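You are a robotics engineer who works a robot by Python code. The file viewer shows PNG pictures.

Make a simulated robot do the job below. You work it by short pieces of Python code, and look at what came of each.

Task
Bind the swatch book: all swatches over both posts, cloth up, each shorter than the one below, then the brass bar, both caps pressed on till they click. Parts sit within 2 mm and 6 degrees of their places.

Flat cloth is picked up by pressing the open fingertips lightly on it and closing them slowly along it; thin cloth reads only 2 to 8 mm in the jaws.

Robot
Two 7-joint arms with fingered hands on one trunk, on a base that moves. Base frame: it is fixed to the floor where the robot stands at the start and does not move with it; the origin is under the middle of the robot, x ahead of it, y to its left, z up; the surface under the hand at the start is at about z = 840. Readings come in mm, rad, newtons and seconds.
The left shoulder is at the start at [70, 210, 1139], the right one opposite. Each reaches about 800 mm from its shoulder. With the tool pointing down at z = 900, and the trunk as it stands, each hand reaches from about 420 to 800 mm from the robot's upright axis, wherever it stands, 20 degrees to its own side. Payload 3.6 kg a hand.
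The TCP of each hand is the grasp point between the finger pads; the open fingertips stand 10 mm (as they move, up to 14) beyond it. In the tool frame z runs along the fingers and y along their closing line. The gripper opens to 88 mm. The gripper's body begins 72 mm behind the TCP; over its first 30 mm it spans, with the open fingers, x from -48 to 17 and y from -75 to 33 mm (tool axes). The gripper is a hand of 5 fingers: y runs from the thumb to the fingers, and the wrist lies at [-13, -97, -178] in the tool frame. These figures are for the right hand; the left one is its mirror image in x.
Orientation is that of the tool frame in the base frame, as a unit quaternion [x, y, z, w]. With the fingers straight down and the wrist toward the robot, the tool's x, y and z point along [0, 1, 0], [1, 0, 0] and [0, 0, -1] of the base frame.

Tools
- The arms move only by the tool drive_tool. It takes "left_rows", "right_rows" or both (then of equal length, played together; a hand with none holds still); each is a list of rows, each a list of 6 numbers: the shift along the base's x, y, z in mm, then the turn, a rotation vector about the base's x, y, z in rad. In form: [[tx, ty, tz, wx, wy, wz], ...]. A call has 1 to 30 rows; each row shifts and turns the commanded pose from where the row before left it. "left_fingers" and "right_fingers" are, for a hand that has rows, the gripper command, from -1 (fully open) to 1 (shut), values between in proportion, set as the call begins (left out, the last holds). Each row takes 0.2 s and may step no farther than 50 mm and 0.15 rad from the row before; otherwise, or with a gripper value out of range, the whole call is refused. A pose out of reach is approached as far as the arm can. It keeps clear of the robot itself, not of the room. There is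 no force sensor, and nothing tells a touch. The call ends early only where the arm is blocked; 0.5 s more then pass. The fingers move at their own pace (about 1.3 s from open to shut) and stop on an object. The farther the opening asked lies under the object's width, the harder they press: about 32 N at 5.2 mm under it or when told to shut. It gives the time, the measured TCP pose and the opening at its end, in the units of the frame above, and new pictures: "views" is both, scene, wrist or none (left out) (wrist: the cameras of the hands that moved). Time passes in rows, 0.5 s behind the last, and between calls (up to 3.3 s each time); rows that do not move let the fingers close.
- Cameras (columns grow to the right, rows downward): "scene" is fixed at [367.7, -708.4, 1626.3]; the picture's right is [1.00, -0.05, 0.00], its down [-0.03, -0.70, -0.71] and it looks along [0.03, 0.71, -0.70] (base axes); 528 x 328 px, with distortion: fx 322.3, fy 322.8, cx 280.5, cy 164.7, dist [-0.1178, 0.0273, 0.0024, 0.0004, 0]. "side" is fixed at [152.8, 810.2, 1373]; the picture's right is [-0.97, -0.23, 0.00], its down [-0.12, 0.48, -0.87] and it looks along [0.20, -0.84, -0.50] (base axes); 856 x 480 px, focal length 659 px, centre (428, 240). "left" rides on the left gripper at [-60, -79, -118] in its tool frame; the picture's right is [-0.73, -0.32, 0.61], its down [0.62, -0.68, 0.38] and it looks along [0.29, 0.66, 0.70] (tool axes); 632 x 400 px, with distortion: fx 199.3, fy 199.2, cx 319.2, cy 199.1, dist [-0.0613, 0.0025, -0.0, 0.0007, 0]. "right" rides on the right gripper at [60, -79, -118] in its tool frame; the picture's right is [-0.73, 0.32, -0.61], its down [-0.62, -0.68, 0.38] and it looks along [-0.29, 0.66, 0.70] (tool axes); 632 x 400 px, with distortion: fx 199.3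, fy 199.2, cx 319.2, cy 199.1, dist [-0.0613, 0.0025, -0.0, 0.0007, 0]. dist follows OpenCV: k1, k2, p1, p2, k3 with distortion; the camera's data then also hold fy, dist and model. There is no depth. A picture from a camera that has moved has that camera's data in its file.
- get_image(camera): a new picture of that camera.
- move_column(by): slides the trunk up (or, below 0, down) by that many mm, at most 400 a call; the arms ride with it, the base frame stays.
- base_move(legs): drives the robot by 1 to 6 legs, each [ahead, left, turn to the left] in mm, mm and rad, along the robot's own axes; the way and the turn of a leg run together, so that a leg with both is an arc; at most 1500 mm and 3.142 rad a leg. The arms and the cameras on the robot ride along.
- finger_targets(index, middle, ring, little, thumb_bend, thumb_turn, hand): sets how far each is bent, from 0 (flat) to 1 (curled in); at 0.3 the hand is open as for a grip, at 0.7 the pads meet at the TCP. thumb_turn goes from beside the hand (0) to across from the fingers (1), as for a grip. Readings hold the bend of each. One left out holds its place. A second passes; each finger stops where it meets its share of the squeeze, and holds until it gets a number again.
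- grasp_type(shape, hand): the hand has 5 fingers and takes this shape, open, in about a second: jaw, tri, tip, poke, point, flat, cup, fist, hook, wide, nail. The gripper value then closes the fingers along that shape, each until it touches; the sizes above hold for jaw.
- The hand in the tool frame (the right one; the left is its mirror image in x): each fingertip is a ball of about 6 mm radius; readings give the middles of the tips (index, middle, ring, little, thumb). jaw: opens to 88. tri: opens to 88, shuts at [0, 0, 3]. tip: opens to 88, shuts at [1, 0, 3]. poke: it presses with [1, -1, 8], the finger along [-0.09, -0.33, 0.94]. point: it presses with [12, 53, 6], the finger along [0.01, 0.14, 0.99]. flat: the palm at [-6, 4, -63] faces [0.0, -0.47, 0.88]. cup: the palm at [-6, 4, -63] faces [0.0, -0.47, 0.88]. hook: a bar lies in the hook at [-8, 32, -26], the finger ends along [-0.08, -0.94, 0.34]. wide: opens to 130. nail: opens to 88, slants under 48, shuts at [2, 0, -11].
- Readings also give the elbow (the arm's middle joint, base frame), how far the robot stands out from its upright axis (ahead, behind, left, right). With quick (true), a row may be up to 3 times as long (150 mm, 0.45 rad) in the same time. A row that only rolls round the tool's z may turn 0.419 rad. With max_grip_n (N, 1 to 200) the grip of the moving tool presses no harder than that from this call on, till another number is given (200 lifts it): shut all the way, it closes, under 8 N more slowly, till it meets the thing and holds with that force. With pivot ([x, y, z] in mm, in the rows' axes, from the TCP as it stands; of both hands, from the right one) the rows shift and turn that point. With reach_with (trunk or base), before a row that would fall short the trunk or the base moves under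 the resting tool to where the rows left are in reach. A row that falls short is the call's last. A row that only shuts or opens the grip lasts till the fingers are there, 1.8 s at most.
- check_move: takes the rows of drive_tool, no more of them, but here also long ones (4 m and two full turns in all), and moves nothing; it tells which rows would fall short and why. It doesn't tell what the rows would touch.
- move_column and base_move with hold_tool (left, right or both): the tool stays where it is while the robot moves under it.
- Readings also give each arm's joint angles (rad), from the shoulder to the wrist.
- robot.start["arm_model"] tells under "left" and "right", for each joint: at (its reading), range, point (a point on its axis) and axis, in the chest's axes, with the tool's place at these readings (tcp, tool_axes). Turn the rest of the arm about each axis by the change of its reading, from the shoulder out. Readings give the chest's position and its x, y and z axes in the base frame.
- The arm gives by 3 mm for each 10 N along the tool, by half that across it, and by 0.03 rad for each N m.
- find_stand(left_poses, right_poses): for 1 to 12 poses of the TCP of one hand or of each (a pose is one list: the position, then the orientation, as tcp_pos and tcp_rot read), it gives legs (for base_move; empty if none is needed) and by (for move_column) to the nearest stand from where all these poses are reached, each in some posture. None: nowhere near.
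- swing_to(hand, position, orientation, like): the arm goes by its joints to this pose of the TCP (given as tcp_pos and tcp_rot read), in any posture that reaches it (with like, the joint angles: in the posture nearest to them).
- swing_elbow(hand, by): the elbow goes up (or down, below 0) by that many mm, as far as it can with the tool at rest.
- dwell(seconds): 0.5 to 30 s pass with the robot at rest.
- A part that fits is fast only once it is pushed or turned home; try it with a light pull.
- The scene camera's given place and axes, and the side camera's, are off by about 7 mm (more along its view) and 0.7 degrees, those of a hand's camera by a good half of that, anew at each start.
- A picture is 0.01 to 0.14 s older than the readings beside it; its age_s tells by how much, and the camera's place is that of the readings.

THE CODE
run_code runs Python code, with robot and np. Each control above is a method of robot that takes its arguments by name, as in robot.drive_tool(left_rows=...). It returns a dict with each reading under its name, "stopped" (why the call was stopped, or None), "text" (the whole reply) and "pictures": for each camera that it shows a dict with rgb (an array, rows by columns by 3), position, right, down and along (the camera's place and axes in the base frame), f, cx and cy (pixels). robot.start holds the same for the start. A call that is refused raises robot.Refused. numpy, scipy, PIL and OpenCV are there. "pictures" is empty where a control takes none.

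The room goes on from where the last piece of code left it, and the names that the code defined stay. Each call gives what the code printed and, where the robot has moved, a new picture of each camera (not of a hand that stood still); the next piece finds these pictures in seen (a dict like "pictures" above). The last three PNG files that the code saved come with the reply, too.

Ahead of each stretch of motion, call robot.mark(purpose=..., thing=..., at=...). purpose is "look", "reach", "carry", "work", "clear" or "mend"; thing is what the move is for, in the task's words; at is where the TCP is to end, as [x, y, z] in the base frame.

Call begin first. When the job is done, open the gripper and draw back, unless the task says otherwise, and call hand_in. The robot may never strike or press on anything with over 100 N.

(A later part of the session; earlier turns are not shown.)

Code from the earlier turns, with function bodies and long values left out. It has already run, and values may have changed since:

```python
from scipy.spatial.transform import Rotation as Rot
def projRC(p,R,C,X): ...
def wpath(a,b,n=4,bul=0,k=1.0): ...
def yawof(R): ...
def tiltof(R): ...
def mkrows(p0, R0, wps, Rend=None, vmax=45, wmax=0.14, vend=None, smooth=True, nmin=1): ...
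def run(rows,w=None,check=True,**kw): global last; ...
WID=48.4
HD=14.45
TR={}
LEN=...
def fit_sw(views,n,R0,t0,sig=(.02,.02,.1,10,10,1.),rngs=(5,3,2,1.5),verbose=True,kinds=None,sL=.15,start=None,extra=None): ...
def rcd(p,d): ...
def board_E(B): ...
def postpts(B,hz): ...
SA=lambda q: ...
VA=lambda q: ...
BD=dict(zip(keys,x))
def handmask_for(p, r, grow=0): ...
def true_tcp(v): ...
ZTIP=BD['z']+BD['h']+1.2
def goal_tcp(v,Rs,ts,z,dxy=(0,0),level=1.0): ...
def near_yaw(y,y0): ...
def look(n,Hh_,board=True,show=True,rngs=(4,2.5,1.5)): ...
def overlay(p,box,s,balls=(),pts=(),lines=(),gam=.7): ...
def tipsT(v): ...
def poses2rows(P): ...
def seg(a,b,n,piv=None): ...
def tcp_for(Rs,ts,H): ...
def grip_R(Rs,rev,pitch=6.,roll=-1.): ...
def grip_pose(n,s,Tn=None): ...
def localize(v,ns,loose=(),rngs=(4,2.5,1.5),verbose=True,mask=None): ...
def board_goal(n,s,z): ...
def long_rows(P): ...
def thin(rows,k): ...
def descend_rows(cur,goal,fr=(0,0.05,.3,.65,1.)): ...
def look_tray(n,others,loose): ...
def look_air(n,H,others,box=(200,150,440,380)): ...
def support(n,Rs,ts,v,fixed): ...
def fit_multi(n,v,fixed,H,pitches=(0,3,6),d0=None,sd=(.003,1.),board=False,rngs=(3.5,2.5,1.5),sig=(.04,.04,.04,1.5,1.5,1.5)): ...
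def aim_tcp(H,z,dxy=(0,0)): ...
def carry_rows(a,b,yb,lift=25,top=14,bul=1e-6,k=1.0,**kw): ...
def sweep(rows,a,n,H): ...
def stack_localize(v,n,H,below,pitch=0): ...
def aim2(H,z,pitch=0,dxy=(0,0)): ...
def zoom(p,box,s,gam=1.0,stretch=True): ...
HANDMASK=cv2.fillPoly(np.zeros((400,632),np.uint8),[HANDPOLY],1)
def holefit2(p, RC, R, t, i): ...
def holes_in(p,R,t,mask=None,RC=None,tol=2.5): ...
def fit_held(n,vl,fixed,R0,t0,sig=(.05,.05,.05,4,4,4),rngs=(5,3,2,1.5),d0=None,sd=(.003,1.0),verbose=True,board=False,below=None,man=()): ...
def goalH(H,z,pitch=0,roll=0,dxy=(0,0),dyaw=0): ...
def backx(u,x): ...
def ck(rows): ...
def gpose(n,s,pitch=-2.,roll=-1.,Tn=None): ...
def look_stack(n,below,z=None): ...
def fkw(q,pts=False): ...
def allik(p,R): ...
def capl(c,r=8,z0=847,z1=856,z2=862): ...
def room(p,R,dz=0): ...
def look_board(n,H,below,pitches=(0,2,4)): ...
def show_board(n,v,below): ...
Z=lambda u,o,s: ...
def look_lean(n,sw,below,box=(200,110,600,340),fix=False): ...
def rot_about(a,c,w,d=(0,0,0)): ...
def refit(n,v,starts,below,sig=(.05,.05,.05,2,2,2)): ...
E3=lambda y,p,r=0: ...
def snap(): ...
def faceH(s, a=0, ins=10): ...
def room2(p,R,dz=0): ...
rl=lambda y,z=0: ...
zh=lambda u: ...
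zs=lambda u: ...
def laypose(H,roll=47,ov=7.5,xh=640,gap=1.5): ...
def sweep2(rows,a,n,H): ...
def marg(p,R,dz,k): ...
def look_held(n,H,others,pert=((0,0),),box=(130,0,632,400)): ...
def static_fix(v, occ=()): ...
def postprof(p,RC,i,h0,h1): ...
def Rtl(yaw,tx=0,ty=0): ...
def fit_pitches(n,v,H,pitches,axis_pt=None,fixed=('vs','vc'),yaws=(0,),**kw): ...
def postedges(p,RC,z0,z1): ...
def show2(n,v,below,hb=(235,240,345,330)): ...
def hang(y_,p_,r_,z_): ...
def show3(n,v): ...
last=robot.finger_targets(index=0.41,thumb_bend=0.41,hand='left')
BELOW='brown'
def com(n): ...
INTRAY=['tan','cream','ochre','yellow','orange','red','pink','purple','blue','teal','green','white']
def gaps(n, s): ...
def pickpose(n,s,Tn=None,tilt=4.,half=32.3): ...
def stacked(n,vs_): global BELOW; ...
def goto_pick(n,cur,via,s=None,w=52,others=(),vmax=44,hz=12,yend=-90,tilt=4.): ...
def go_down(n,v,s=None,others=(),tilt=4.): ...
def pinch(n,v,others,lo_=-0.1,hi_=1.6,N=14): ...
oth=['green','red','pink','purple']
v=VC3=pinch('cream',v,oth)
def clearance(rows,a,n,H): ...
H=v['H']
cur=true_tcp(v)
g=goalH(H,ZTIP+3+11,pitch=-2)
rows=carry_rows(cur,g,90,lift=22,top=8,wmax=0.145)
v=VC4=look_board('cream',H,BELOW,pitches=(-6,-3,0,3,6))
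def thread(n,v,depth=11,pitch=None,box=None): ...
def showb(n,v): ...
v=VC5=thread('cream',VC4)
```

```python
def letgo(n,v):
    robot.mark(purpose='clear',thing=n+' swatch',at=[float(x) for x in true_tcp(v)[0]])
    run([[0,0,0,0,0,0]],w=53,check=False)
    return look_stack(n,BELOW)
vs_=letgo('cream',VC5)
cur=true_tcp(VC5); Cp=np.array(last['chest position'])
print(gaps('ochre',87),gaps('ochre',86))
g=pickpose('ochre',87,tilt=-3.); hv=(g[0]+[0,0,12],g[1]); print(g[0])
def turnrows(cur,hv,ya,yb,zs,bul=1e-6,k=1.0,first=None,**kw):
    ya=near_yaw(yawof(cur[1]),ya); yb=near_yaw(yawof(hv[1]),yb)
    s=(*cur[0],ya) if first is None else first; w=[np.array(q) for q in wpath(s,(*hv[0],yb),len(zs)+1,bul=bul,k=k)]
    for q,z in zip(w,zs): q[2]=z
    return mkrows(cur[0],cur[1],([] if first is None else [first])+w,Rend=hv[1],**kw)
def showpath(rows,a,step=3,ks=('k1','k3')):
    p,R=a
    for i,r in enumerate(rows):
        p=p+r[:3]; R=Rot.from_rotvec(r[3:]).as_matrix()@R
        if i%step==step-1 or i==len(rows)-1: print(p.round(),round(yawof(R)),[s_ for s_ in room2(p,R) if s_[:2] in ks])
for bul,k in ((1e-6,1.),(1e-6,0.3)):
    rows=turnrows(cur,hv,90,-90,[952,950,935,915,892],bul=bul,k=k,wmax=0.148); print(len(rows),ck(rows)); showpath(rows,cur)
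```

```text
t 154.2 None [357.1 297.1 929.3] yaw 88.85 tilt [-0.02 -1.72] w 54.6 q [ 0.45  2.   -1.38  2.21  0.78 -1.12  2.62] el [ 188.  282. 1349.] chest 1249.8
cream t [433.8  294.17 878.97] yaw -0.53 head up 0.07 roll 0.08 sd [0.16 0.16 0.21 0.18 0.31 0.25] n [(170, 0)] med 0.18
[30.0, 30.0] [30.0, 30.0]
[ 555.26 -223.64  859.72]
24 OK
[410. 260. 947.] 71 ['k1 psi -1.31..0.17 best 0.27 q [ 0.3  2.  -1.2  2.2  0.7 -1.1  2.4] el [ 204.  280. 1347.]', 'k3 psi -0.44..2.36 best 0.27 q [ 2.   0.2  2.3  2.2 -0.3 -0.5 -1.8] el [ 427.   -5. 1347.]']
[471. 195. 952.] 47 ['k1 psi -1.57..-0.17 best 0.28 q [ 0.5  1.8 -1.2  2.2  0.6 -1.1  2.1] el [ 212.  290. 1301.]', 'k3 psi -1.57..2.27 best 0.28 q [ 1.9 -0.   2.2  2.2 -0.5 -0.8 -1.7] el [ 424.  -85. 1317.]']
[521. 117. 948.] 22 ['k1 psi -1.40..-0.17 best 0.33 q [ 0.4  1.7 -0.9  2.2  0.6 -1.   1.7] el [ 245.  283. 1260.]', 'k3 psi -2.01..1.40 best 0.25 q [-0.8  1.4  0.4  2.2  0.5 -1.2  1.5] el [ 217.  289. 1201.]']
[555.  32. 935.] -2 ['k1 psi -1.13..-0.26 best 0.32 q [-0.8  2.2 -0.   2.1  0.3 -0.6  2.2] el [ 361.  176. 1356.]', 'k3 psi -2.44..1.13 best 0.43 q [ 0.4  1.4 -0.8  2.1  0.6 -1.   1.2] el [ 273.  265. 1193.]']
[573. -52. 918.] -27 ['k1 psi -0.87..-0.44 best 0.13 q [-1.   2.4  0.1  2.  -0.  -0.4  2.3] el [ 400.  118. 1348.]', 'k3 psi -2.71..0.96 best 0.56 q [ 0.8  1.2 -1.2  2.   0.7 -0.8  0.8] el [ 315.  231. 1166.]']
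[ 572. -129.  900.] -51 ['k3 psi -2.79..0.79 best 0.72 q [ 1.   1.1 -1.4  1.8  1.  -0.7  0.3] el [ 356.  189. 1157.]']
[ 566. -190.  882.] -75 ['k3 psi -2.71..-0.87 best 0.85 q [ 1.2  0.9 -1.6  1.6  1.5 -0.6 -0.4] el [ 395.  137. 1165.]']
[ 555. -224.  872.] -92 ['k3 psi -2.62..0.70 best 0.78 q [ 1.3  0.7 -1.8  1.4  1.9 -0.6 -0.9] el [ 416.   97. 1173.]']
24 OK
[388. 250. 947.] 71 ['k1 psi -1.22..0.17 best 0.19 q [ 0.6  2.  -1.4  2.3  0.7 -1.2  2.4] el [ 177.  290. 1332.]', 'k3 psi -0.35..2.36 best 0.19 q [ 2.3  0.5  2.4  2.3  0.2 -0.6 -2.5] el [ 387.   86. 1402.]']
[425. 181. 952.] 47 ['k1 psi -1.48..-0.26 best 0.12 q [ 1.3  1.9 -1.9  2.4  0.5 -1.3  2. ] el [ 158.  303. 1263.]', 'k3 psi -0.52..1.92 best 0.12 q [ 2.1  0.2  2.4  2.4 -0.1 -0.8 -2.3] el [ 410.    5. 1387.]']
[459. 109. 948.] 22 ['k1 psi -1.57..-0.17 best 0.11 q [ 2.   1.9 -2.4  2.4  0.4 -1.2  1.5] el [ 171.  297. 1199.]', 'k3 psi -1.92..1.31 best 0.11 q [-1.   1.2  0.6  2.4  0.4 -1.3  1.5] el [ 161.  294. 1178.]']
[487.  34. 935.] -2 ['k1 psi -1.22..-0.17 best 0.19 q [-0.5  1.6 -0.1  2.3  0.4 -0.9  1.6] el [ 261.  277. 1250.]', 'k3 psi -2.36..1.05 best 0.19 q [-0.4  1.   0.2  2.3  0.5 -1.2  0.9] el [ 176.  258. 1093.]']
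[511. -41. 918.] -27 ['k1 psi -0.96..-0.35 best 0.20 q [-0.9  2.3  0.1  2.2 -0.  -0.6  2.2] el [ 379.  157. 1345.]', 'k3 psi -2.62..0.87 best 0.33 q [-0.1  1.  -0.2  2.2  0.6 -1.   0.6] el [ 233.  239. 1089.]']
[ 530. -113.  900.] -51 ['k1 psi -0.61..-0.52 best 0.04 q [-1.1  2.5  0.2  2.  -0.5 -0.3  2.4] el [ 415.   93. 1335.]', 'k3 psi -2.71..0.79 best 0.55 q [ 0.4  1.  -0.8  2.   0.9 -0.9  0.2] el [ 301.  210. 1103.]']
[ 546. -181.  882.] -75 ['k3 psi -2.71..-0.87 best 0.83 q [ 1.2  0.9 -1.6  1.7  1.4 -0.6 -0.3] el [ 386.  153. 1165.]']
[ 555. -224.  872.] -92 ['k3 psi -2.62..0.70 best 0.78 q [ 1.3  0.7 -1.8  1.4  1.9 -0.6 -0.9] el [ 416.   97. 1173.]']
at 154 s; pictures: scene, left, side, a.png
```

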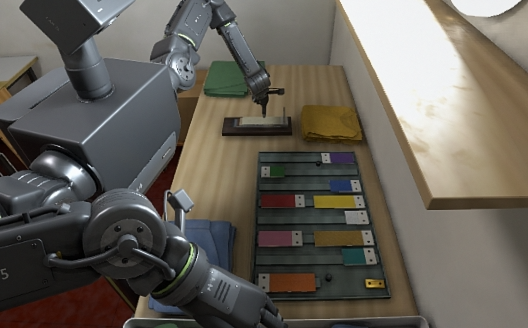

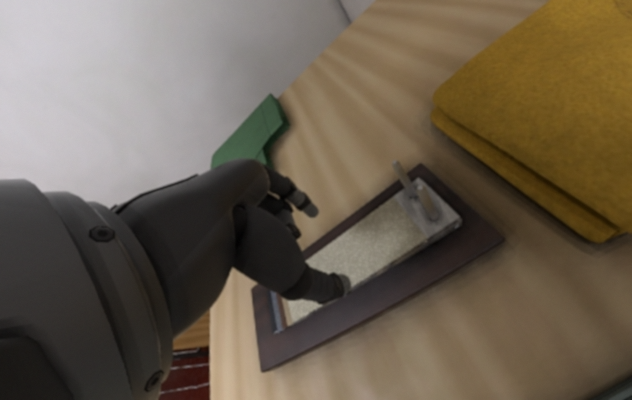

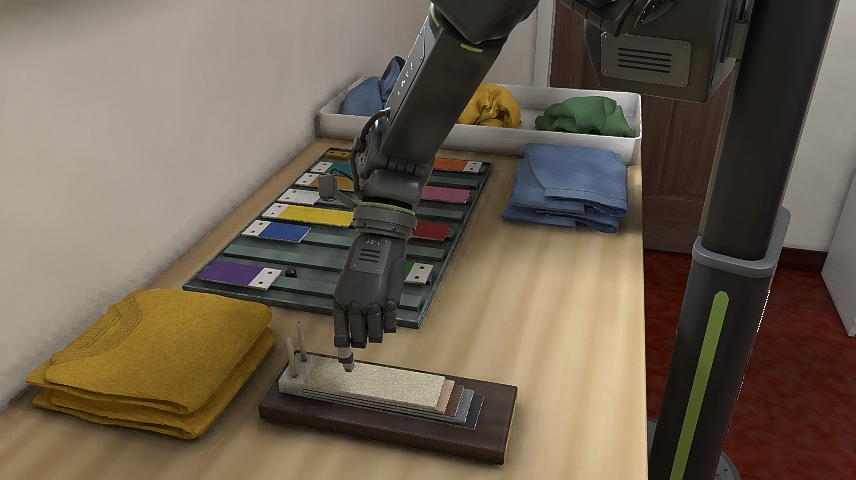

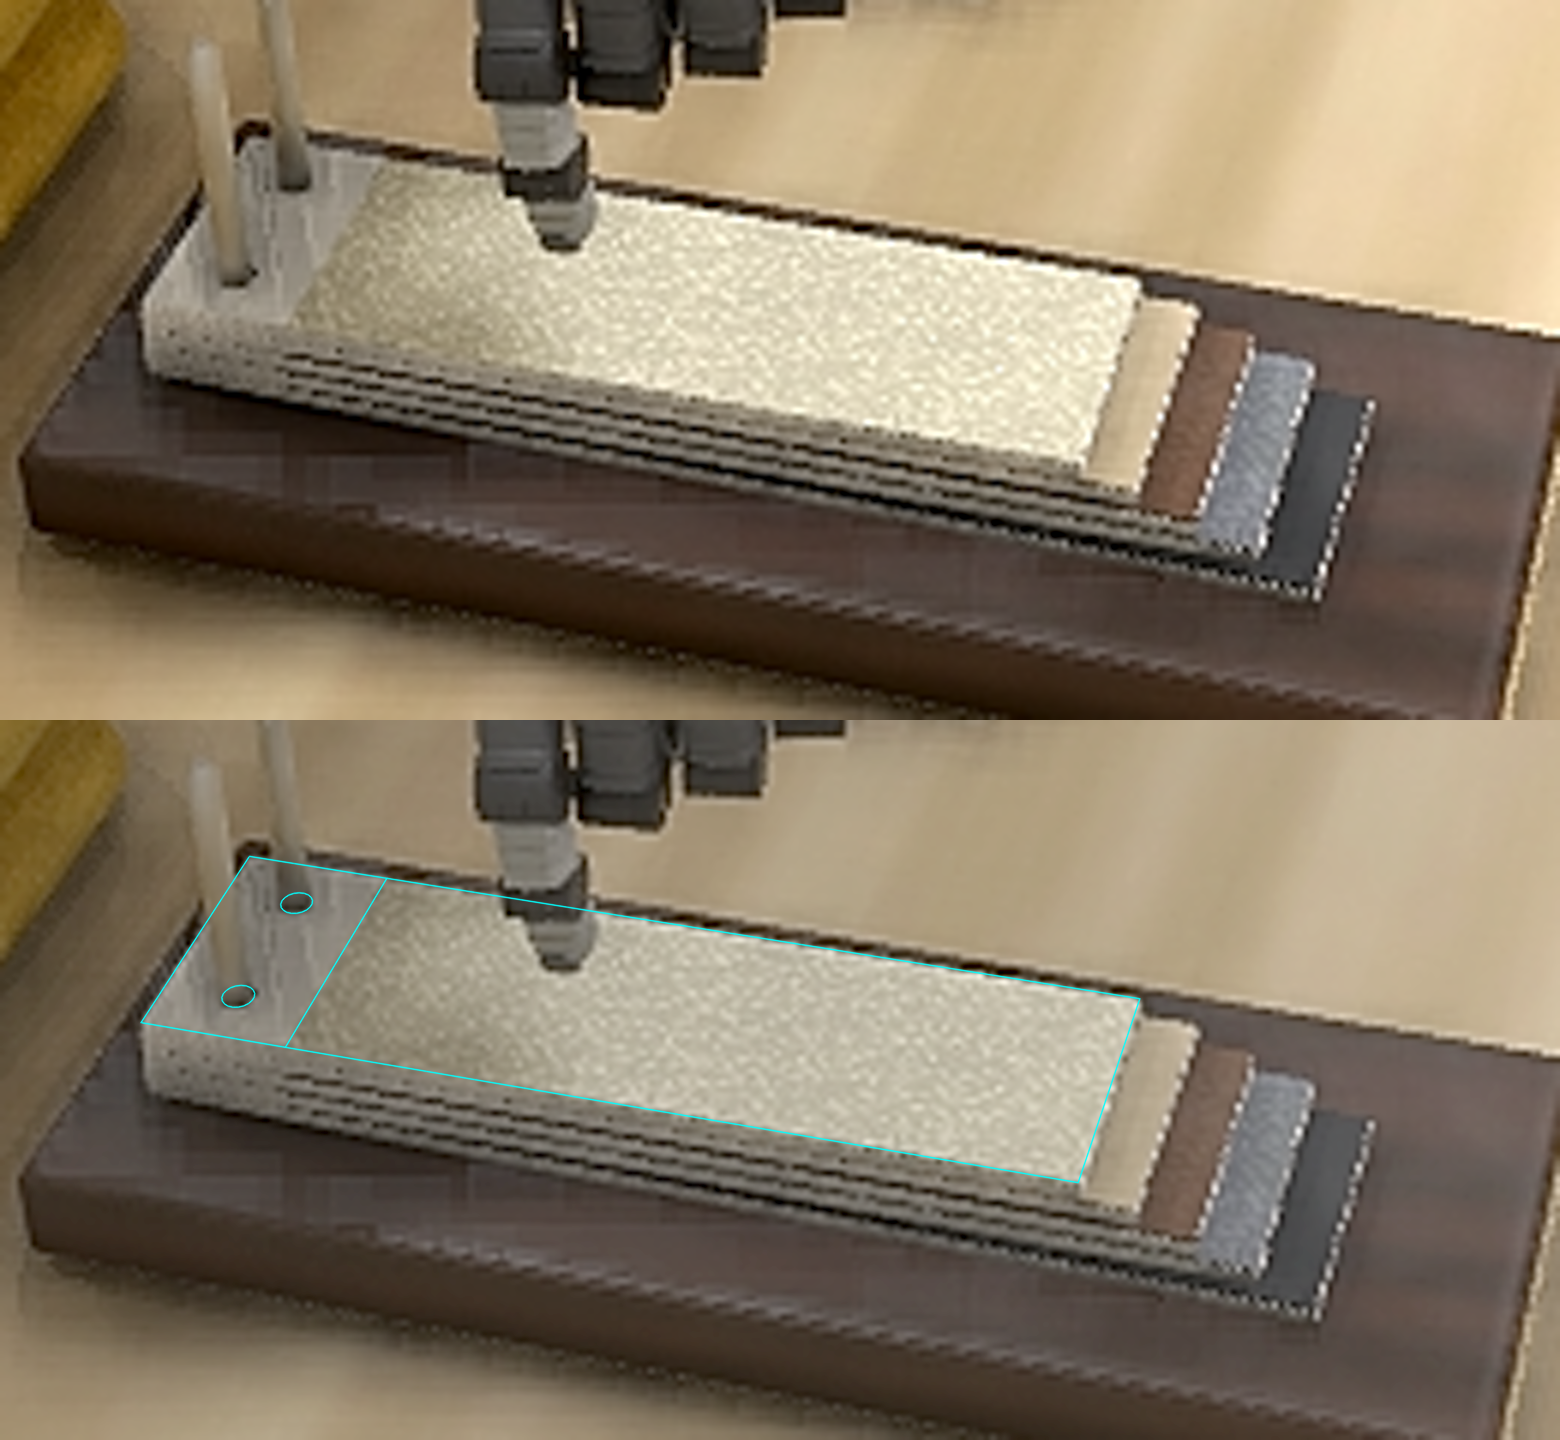

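```python
stacked('cream',vs_)
def handclear(rows,a,half=33):
    p,R=a; worst=(99,None); pts=np.array([[0,half,3],[0,-half,3],[0,half+8,-15],[8,-half-8,-20],[9,12,-28],[22,12,-32],[36,12,-40],[36,28,-40]])
    for r in rows:
        for f in (.34,.33,.33):
            p=p+np.array(r[:3])*f; R=Rot.from_rotvec(np.array(r[3:])*f).as_matrix()@R; X=pts@R.T+p
            for P_ in postpts(BD,ZTIP-BD['z']):
                d=np.hypot(np.linalg.norm(X[:,:2]-P_[:2],axis=1),np.maximum(X[:,2]-ZTIP,0)).min()-10
                if d<worst[0]: worst=(round(float(d),1),p.round())
    return worst
rows=turnrows(cur,hv,90,-90,[950,945,930,912,892],k=0.9,first=(372,268,942,81),wmax=0.148); print(len(rows),ck(rows),handclear(rows,cur))
robot.mark(purpose='reach',thing='ochre swatch',at=[float(x) for x in g[0]])
run(rows,w=52)
oth=['pink','orange','teal','white','yellow']
v=VO1=look_tray('ochre',oth,('ochre',))
```

```text
24 OK (15.7, array([403., 235., 947.]))
t 159.6 None [ 552.5 -225.2  871.8] yaw -91.49 tilt [-1.18 -2.96] w 51.7 q [ 0.91  0.72 -1.22  1.48  1.51 -0.86 -0.78] el [ 385.  104. 1105.] chest 1248.8
d [-0.14  0.07 -0.06] [-1.52 -0.09  1.45] sd [0.14 0.13 0.12] true tcp [ 550.8  -226.    873.07] {'ochre': (67, 1, [0.1, -0.3, -0.1]), 'pink': (106, 2, [-0.1, 0.1, -0.1]), 'orange': (100, 2, [0.1, -0.1, 0.1]), 'teal': (0, 0, [0.0, -0.0, -0.0]), 'white': (33, 1, [0.0, -0.0, -0.0]), 'yellow': (0, 0, [0.0, 0.0, 0.0])}
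tcp in swatch frame [-91.45  -2.29  14.34] tips [[-91.4, -33.3, 11.0], [-86.0, 1.4, 52.6], [-72.7, 4.4, 61.3], [-63.0, 5.4, 68.1], [-90.4, 29.9, 10.6]]
at 160 s; pictures: scene, left, side, a.png
```

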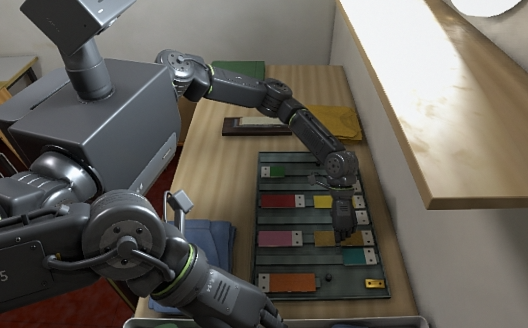

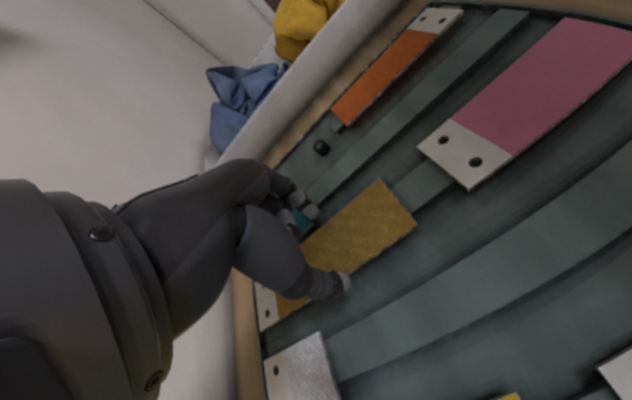

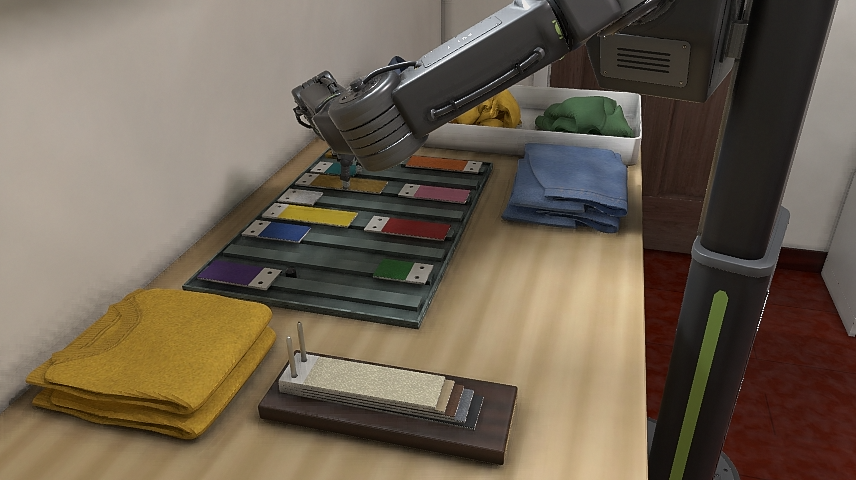

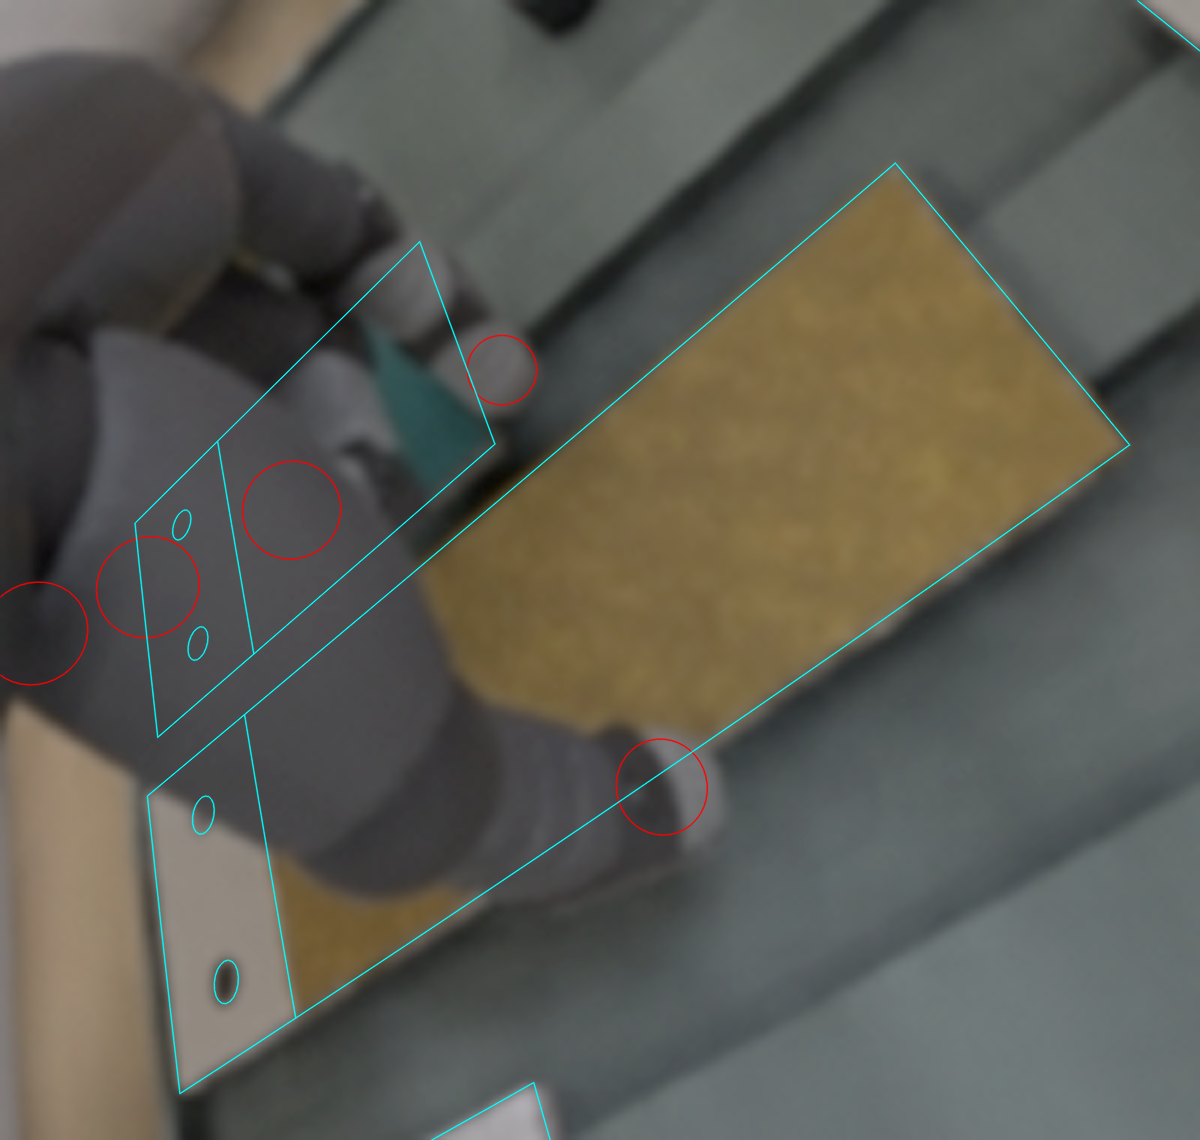

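```python
oth=['pink','orange','white']
v=VO2=go_down('ochre',VO1,s=86.5,others=oth,tilt=-3.)
v=VO3=pinch('ochre',v,oth)
```

```text
move [  5.02   2.14 -13.34]
t 160.7 None [ 559.7 -224.2  857.7] yaw -91.60 tilt [-0.84 -2.74] w 51.7 q [ 0.9   0.7  -1.21  1.42  1.53 -0.86 -0.83] el [ 385.   96. 1102.] chest 1248.8
d [-0.2   0.07  0.13] [-0.75 -1.07  2.02] sd [0.15 0.13 0.09] true tcp [ 556.86 -223.57  858.99] {'ochre': (76, 1, [0.4, -0.1, 0.0]), 'pink': (89, 2, [-0.1, -0.1, -0.1]), 'orange': (63, 0, [-0.0, 0.0, 0.0]), 'white': (33, 1, [0.1, 0.1, -0.0])}
tcp in swatch frame [-85.88   0.39   0.27] tips [[-85.9, -30.6, -3.3], [-80.2, 3.9, 38.5], [-66.9, 6.8, 47.1], [-57.3, 7.7, 53.9], [-84.8, 32.6, -3.3]]
t 161.9 None [ 559.6 -224.7  857.9] yaw -91.60 tilt [-0.84 -2.74] w 40.8 q [ 0.9   0.7  -1.21  1.42  1.53 -0.86 -0.83] el [ 385.   96. 1102.] chest 1248.8
[[-0.6, 26.5, 2.5], [7.1, -3.8, -44.3], [20.7, -6.2, -49.7], [30.3, -6.4, -54.8], [0.4, -28.2, 2.1]]
d [-0.18  0.17  0.05] [-0.62 -0.99  1.87] sd [0.17 0.13 0.12] true tcp [ 556.85 -223.98  859.06] {'ochre': (56, 1, [-0.2, 0.5, 0.1]), 'pink': (89, 2, [-0.0, -0.0, -0.1]), 'orange': (64, 0, [0.0, -0.0, 0.0]), 'white': (33, 1, [0.0, 0.0, -0.0])}
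tcp in swatch frame [-85.69  -0.4    0.34] tips [[-86.3, -26.9, -1.8], [-80.7, 4.1, 44.9], [-67.4, 6.5, 50.9], [-58.0, 6.8, 56.4], [-85.1, 27.8, -2.2]]
ochre t [ 642.9  -226.22  858.53] yaw -2.10 head up -0.30 roll -0.84 sd [0.33 0.13 0.13 0.2  0.16 0.16] n [(100, 1)] med 0.29
[[-86.4, -27.4, -2.4], [-85.7, 27.3, -2.0]]
at 162 s; pictures: scene, left, side, a.png
```

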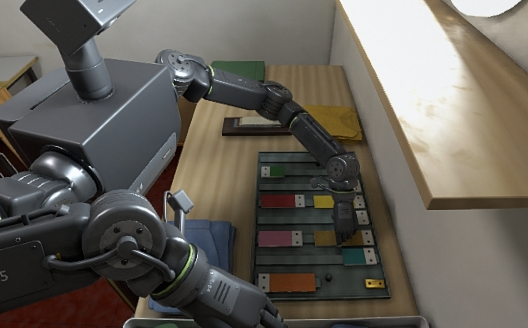

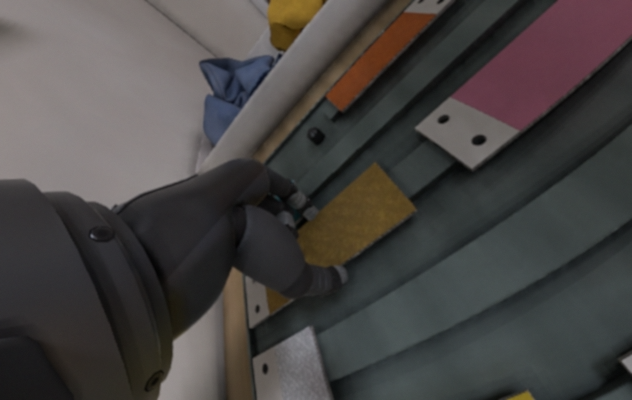

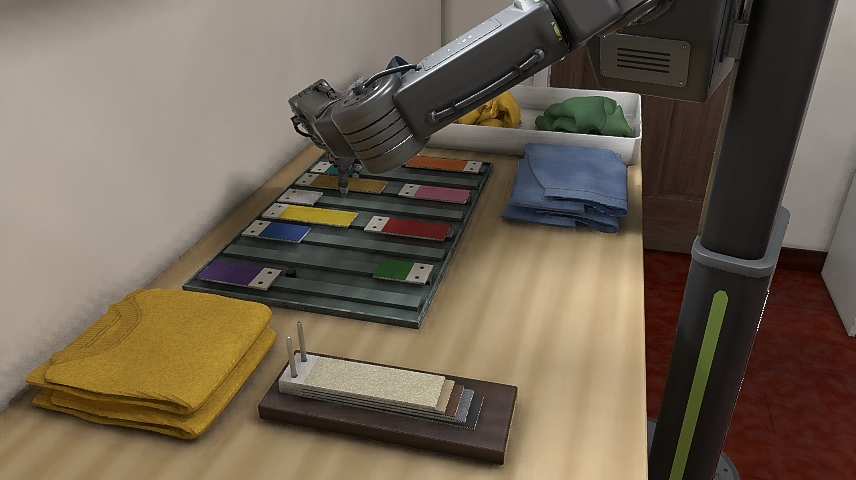

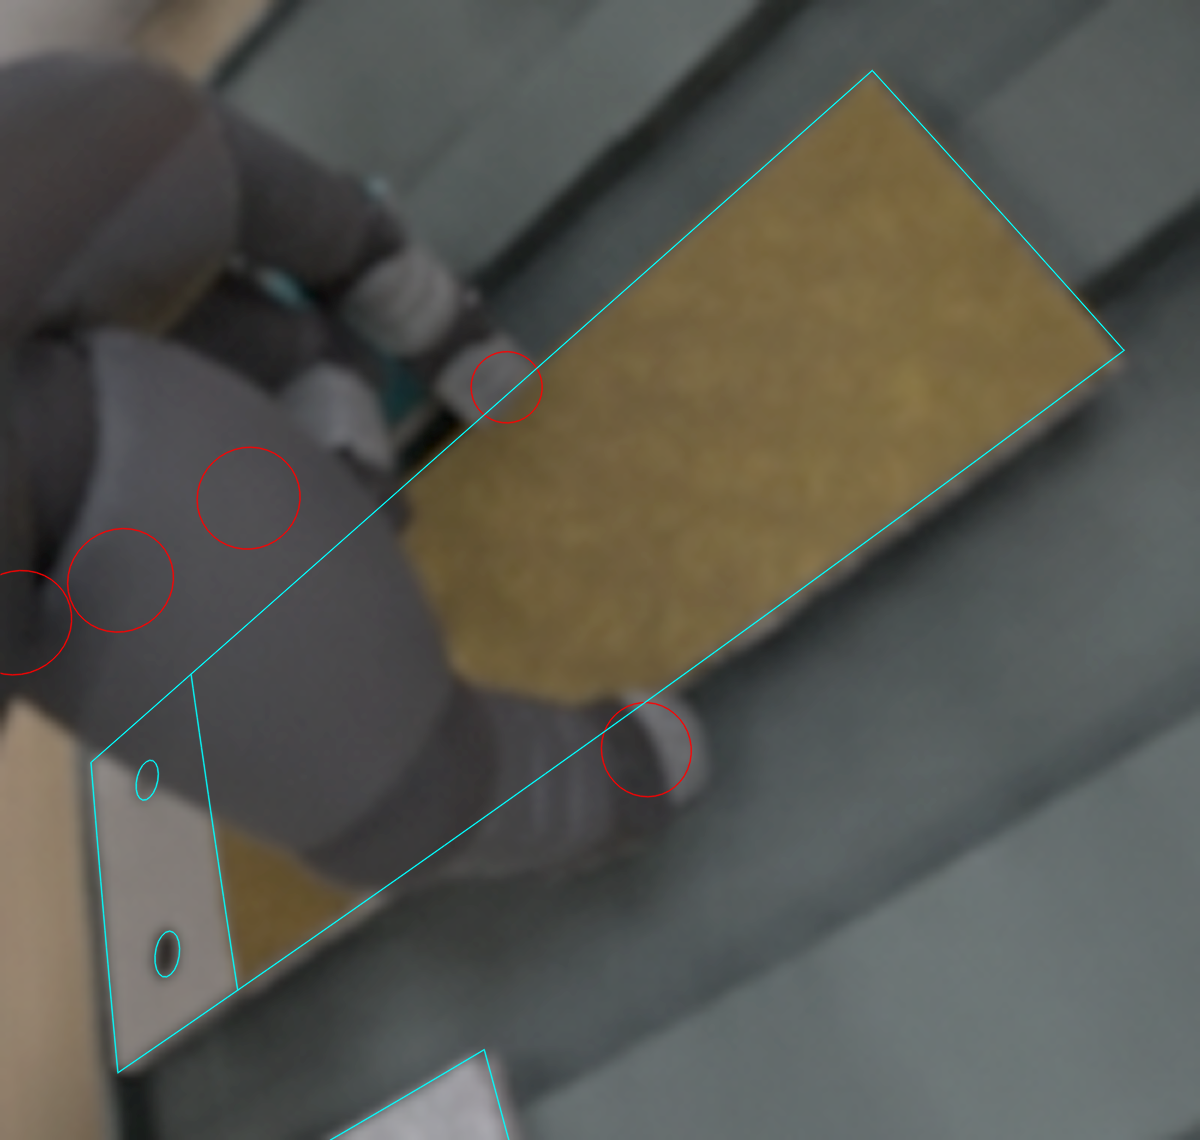

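```python
def carry(n,v,clear=11,pitch=-1.5,vmax=44):
    H=v['H']; cur=true_tcp(v); g=goalH(H,ZTIP+3+clear,pitch=pitch); a=cur[0]; b=g[0]; y0=near_yaw(yawof(cur[1]),-90); y1=near_yaw(yawof(g[1]),-90)
    L=np.linalg.norm(b[:2]-a[:2]); pt=lambda d,z:(*(a[:2]+(b[:2]-a[:2])*d/L),z,y0+(y1-y0)*d/L)
    rows=mkrows(a,cur[1],[pt(1,a[2]+20),pt(min(70,L*.3),a[2]+62),pt(L-110,b[2]+4),pt(L-20,b[2]+3),(*b,y1)],Rend=g[1],vmax=vmax)
    print(b,'%.1f'%y1,np.degrees(tiltof(g[1])),len(rows),clearance(rows,cur,n,H),ck(rows+[[0,0,-30,0,0,0]]))
    if n in INTRAY: INTRAY.remove(n)
    robot.mark(purpose='carry',thing=n+' swatch',at=[float(x) for x in b])
    run(rows); print(last['left_fingertips'])
    v=look_board(n,H,BELOW,pitches=(-9,-6,-3,0,3)); showb(n,v); return v
v=VO4=carry('ochre',VO3,clear=17,pitch=0)
```

```text
[347.46 295.84 955.01] -90.9 [-0.07 -3.02  0.  ] 16 (17.0, array([347., 296., 955.])) OK
t 165.7 None [348.7 298.9 952.9] yaw -91.03 tilt [-0.26 -2.98] w 40.9 q [ 0.91  2.01 -1.7   1.54  2.64 -1.17 -2.3 ] el [ 144.  296. 1309.] chest 1247.3
[[-0.6, 26.5, 2.5], [6.7, -1.7, -48.2], [21.0, -2.3, -55.2], [31.5, -5.5, -59.5], [0.4, -28.2, 2.1]]
ochre score 213 (start -6) t [434.54 295.51 935.45] yaw -0.91 head up -11.78 roll 1.10 d [-0.11 -0.18  0.1 ] [-0.14 -2.    0.9 ]
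   tcp in swatch frame [-86.78  -0.84  -0.27] pitch in hand 15.03 tips [[-86.8, -27.4, -2.3], [-92.8, 1.9, 48.0], [-80.8, 2.7, 58.4], [-71.8, 6.0, 65.2], [-85.8, 27.3, -2.8]]
   off aim [0.69 0.65] height of underside over tips -2.5 yaw err 0.32
at 166 s; pictures: scene, left, side, a.png
```

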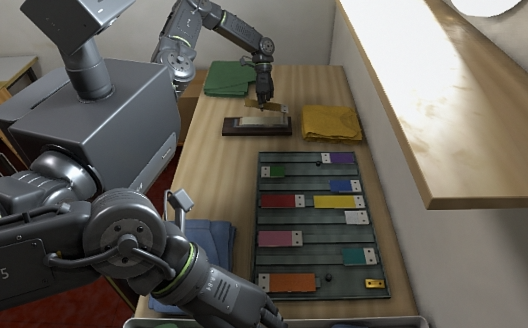

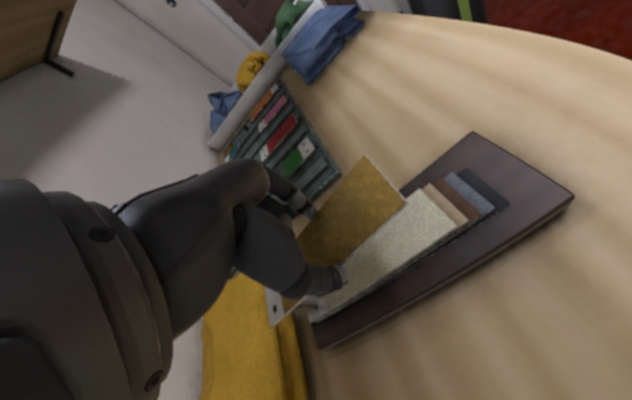

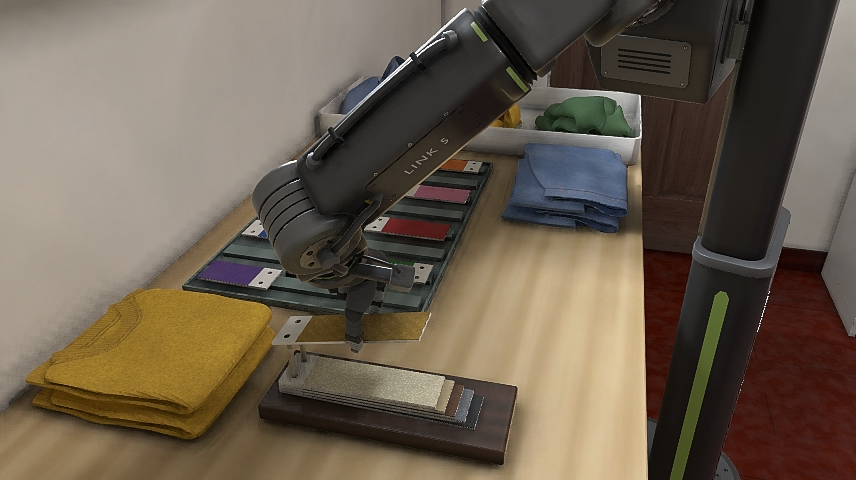

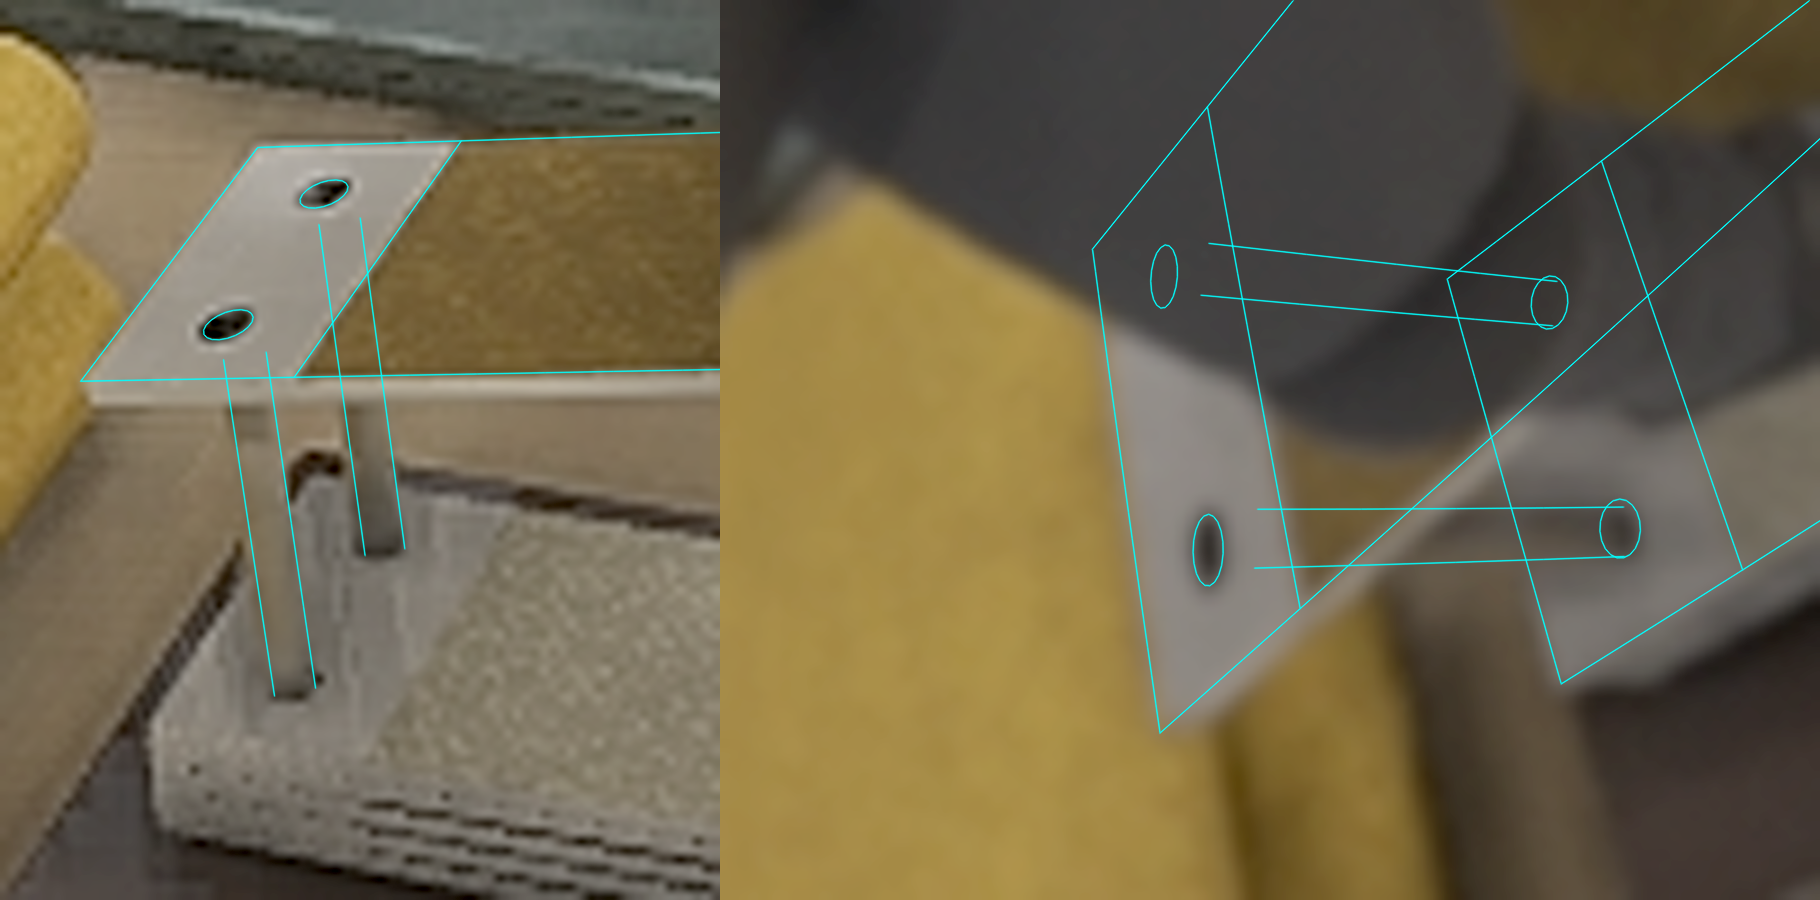

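```python
v=VO4; H=v['H']; cur=true_tcp(v); Rs,ts=v['sw']
P=[cur]+[rot_about(cur,ts,[0,np.radians(-9.5*f),0],(-0.7*min(1,2*f),-0.65*min(1,2*f),dz)) for f,dz in ((.3,0),(.6,-1.5),(.85,-5),(1,-9))]
rows=poses2rows(P); print(np.array(rows))
run(rows); print(last['left_fingertips'])
v=VO5=look_board('ochre',H,BELOW,pitches=(-3,0,3,6)); showb('ochre',v)
```

```text
[[-1.18 -0.39 -4.25  0.   -0.05 -0.  ]
 [-0.83 -0.26 -5.78  0.   -0.05 -0.  ]
 [-0.29  0.   -7.09  0.   -0.04 -0.  ]
 [-0.11  0.   -6.16  0.   -0.02 -0.  ]]
t 167.1 None [346.6 297.9 929.9] yaw -91.04 tilt [ -0.11 -12.4 ] w 41.1 q [ 1.15  2.07 -1.91  1.58  2.62 -1.07 -2.44] el [ 112.  300. 1288.] chest 1247.7
[[1.1, 27.4, 2.1], [6.7, -1.7, -48.2], [21.0, -2.3, -55.2], [31.5, -5.5, -59.5], [0.4, -28.2, 2.1]]
ochre score 218 (start 6) t [433.61 295.58 931.58] yaw -0.93 head up 0.81 roll 1.35 d [-0.09 -0.05  0.09] [ 0.18 -2.2   0.29]
   tcp in swatch frame [-87.55  -0.67  -0.03] pitch in hand 11.79 tips [[-86.1, -28.1, -1.2], [-90.8, 2.2, 48.5], [-78.3, 3.0, 58.2], [-68.9, 6.4, 64.5], [-86.7, 27.5, -2.7]]
   off aim [0.08 0.71] height of underside over tips -6.4 yaw err 0.30
at 167 s; pictures: scene, left, side, a.png
```

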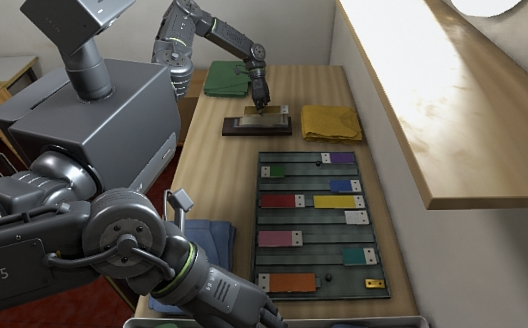

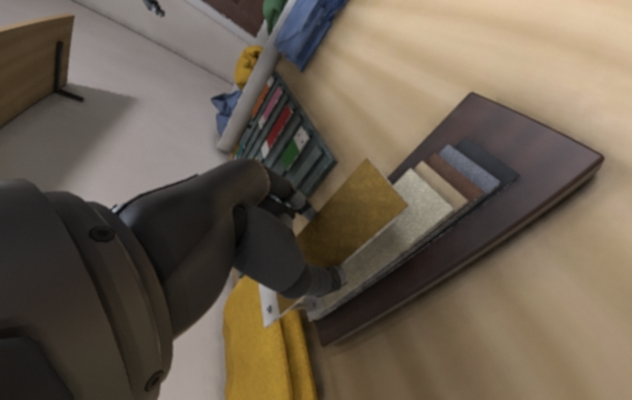

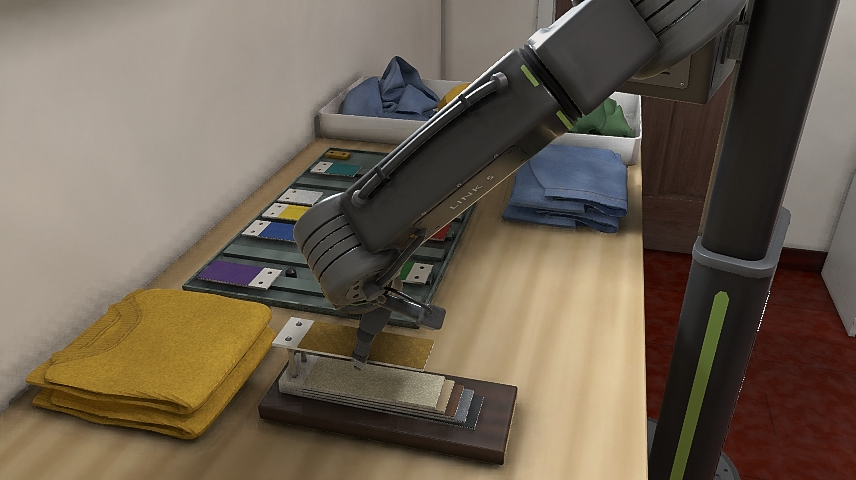

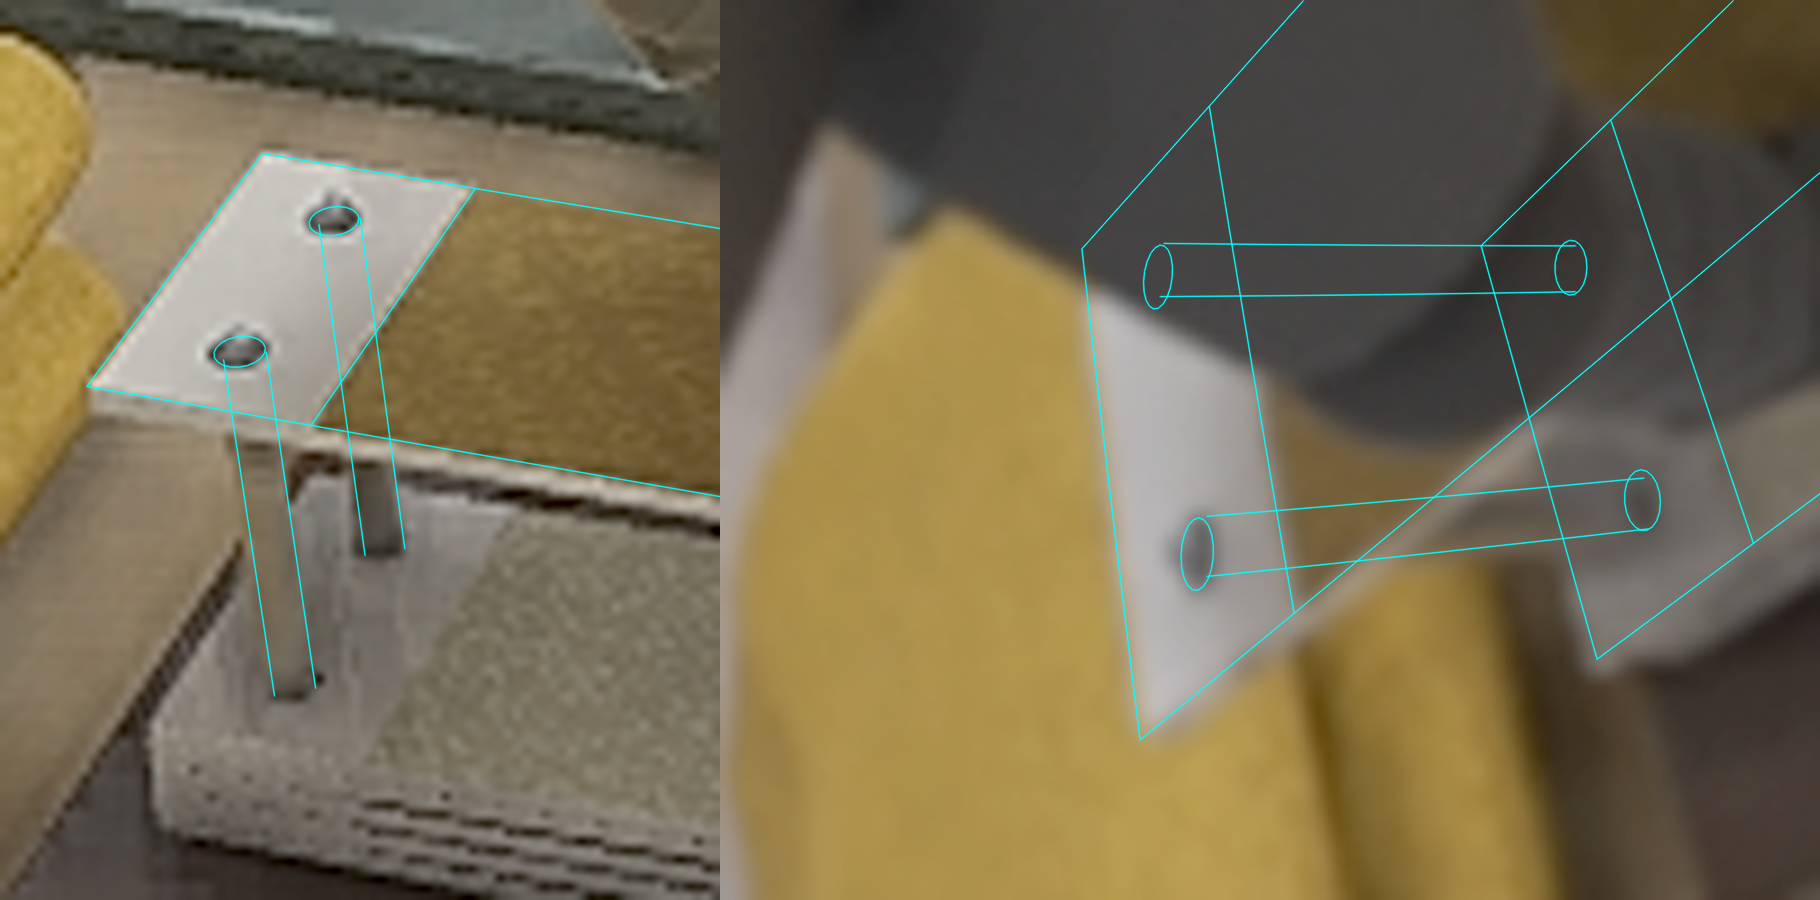

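```python
vs_=letgo('ochre',VO5)
```

```text
t 168.7 None [346.7 297.9 930. ] yaw -91.04 tilt [ -0.11 -12.4 ] w 52.0 q [ 1.15  2.07 -1.91  1.58  2.62 -1.07 -2.44] el [ 113.  299. 1288.] chest 1247.7
ochre t [434.15 293.91 882.12] yaw -0.15 head up -0.03 roll -0.02 sd [0.16 0.16 0.23 0.18 0.32 0.25] n [(163, 0)] med 0.17
at 169 s; pictures: scene, left, side, a.png
```

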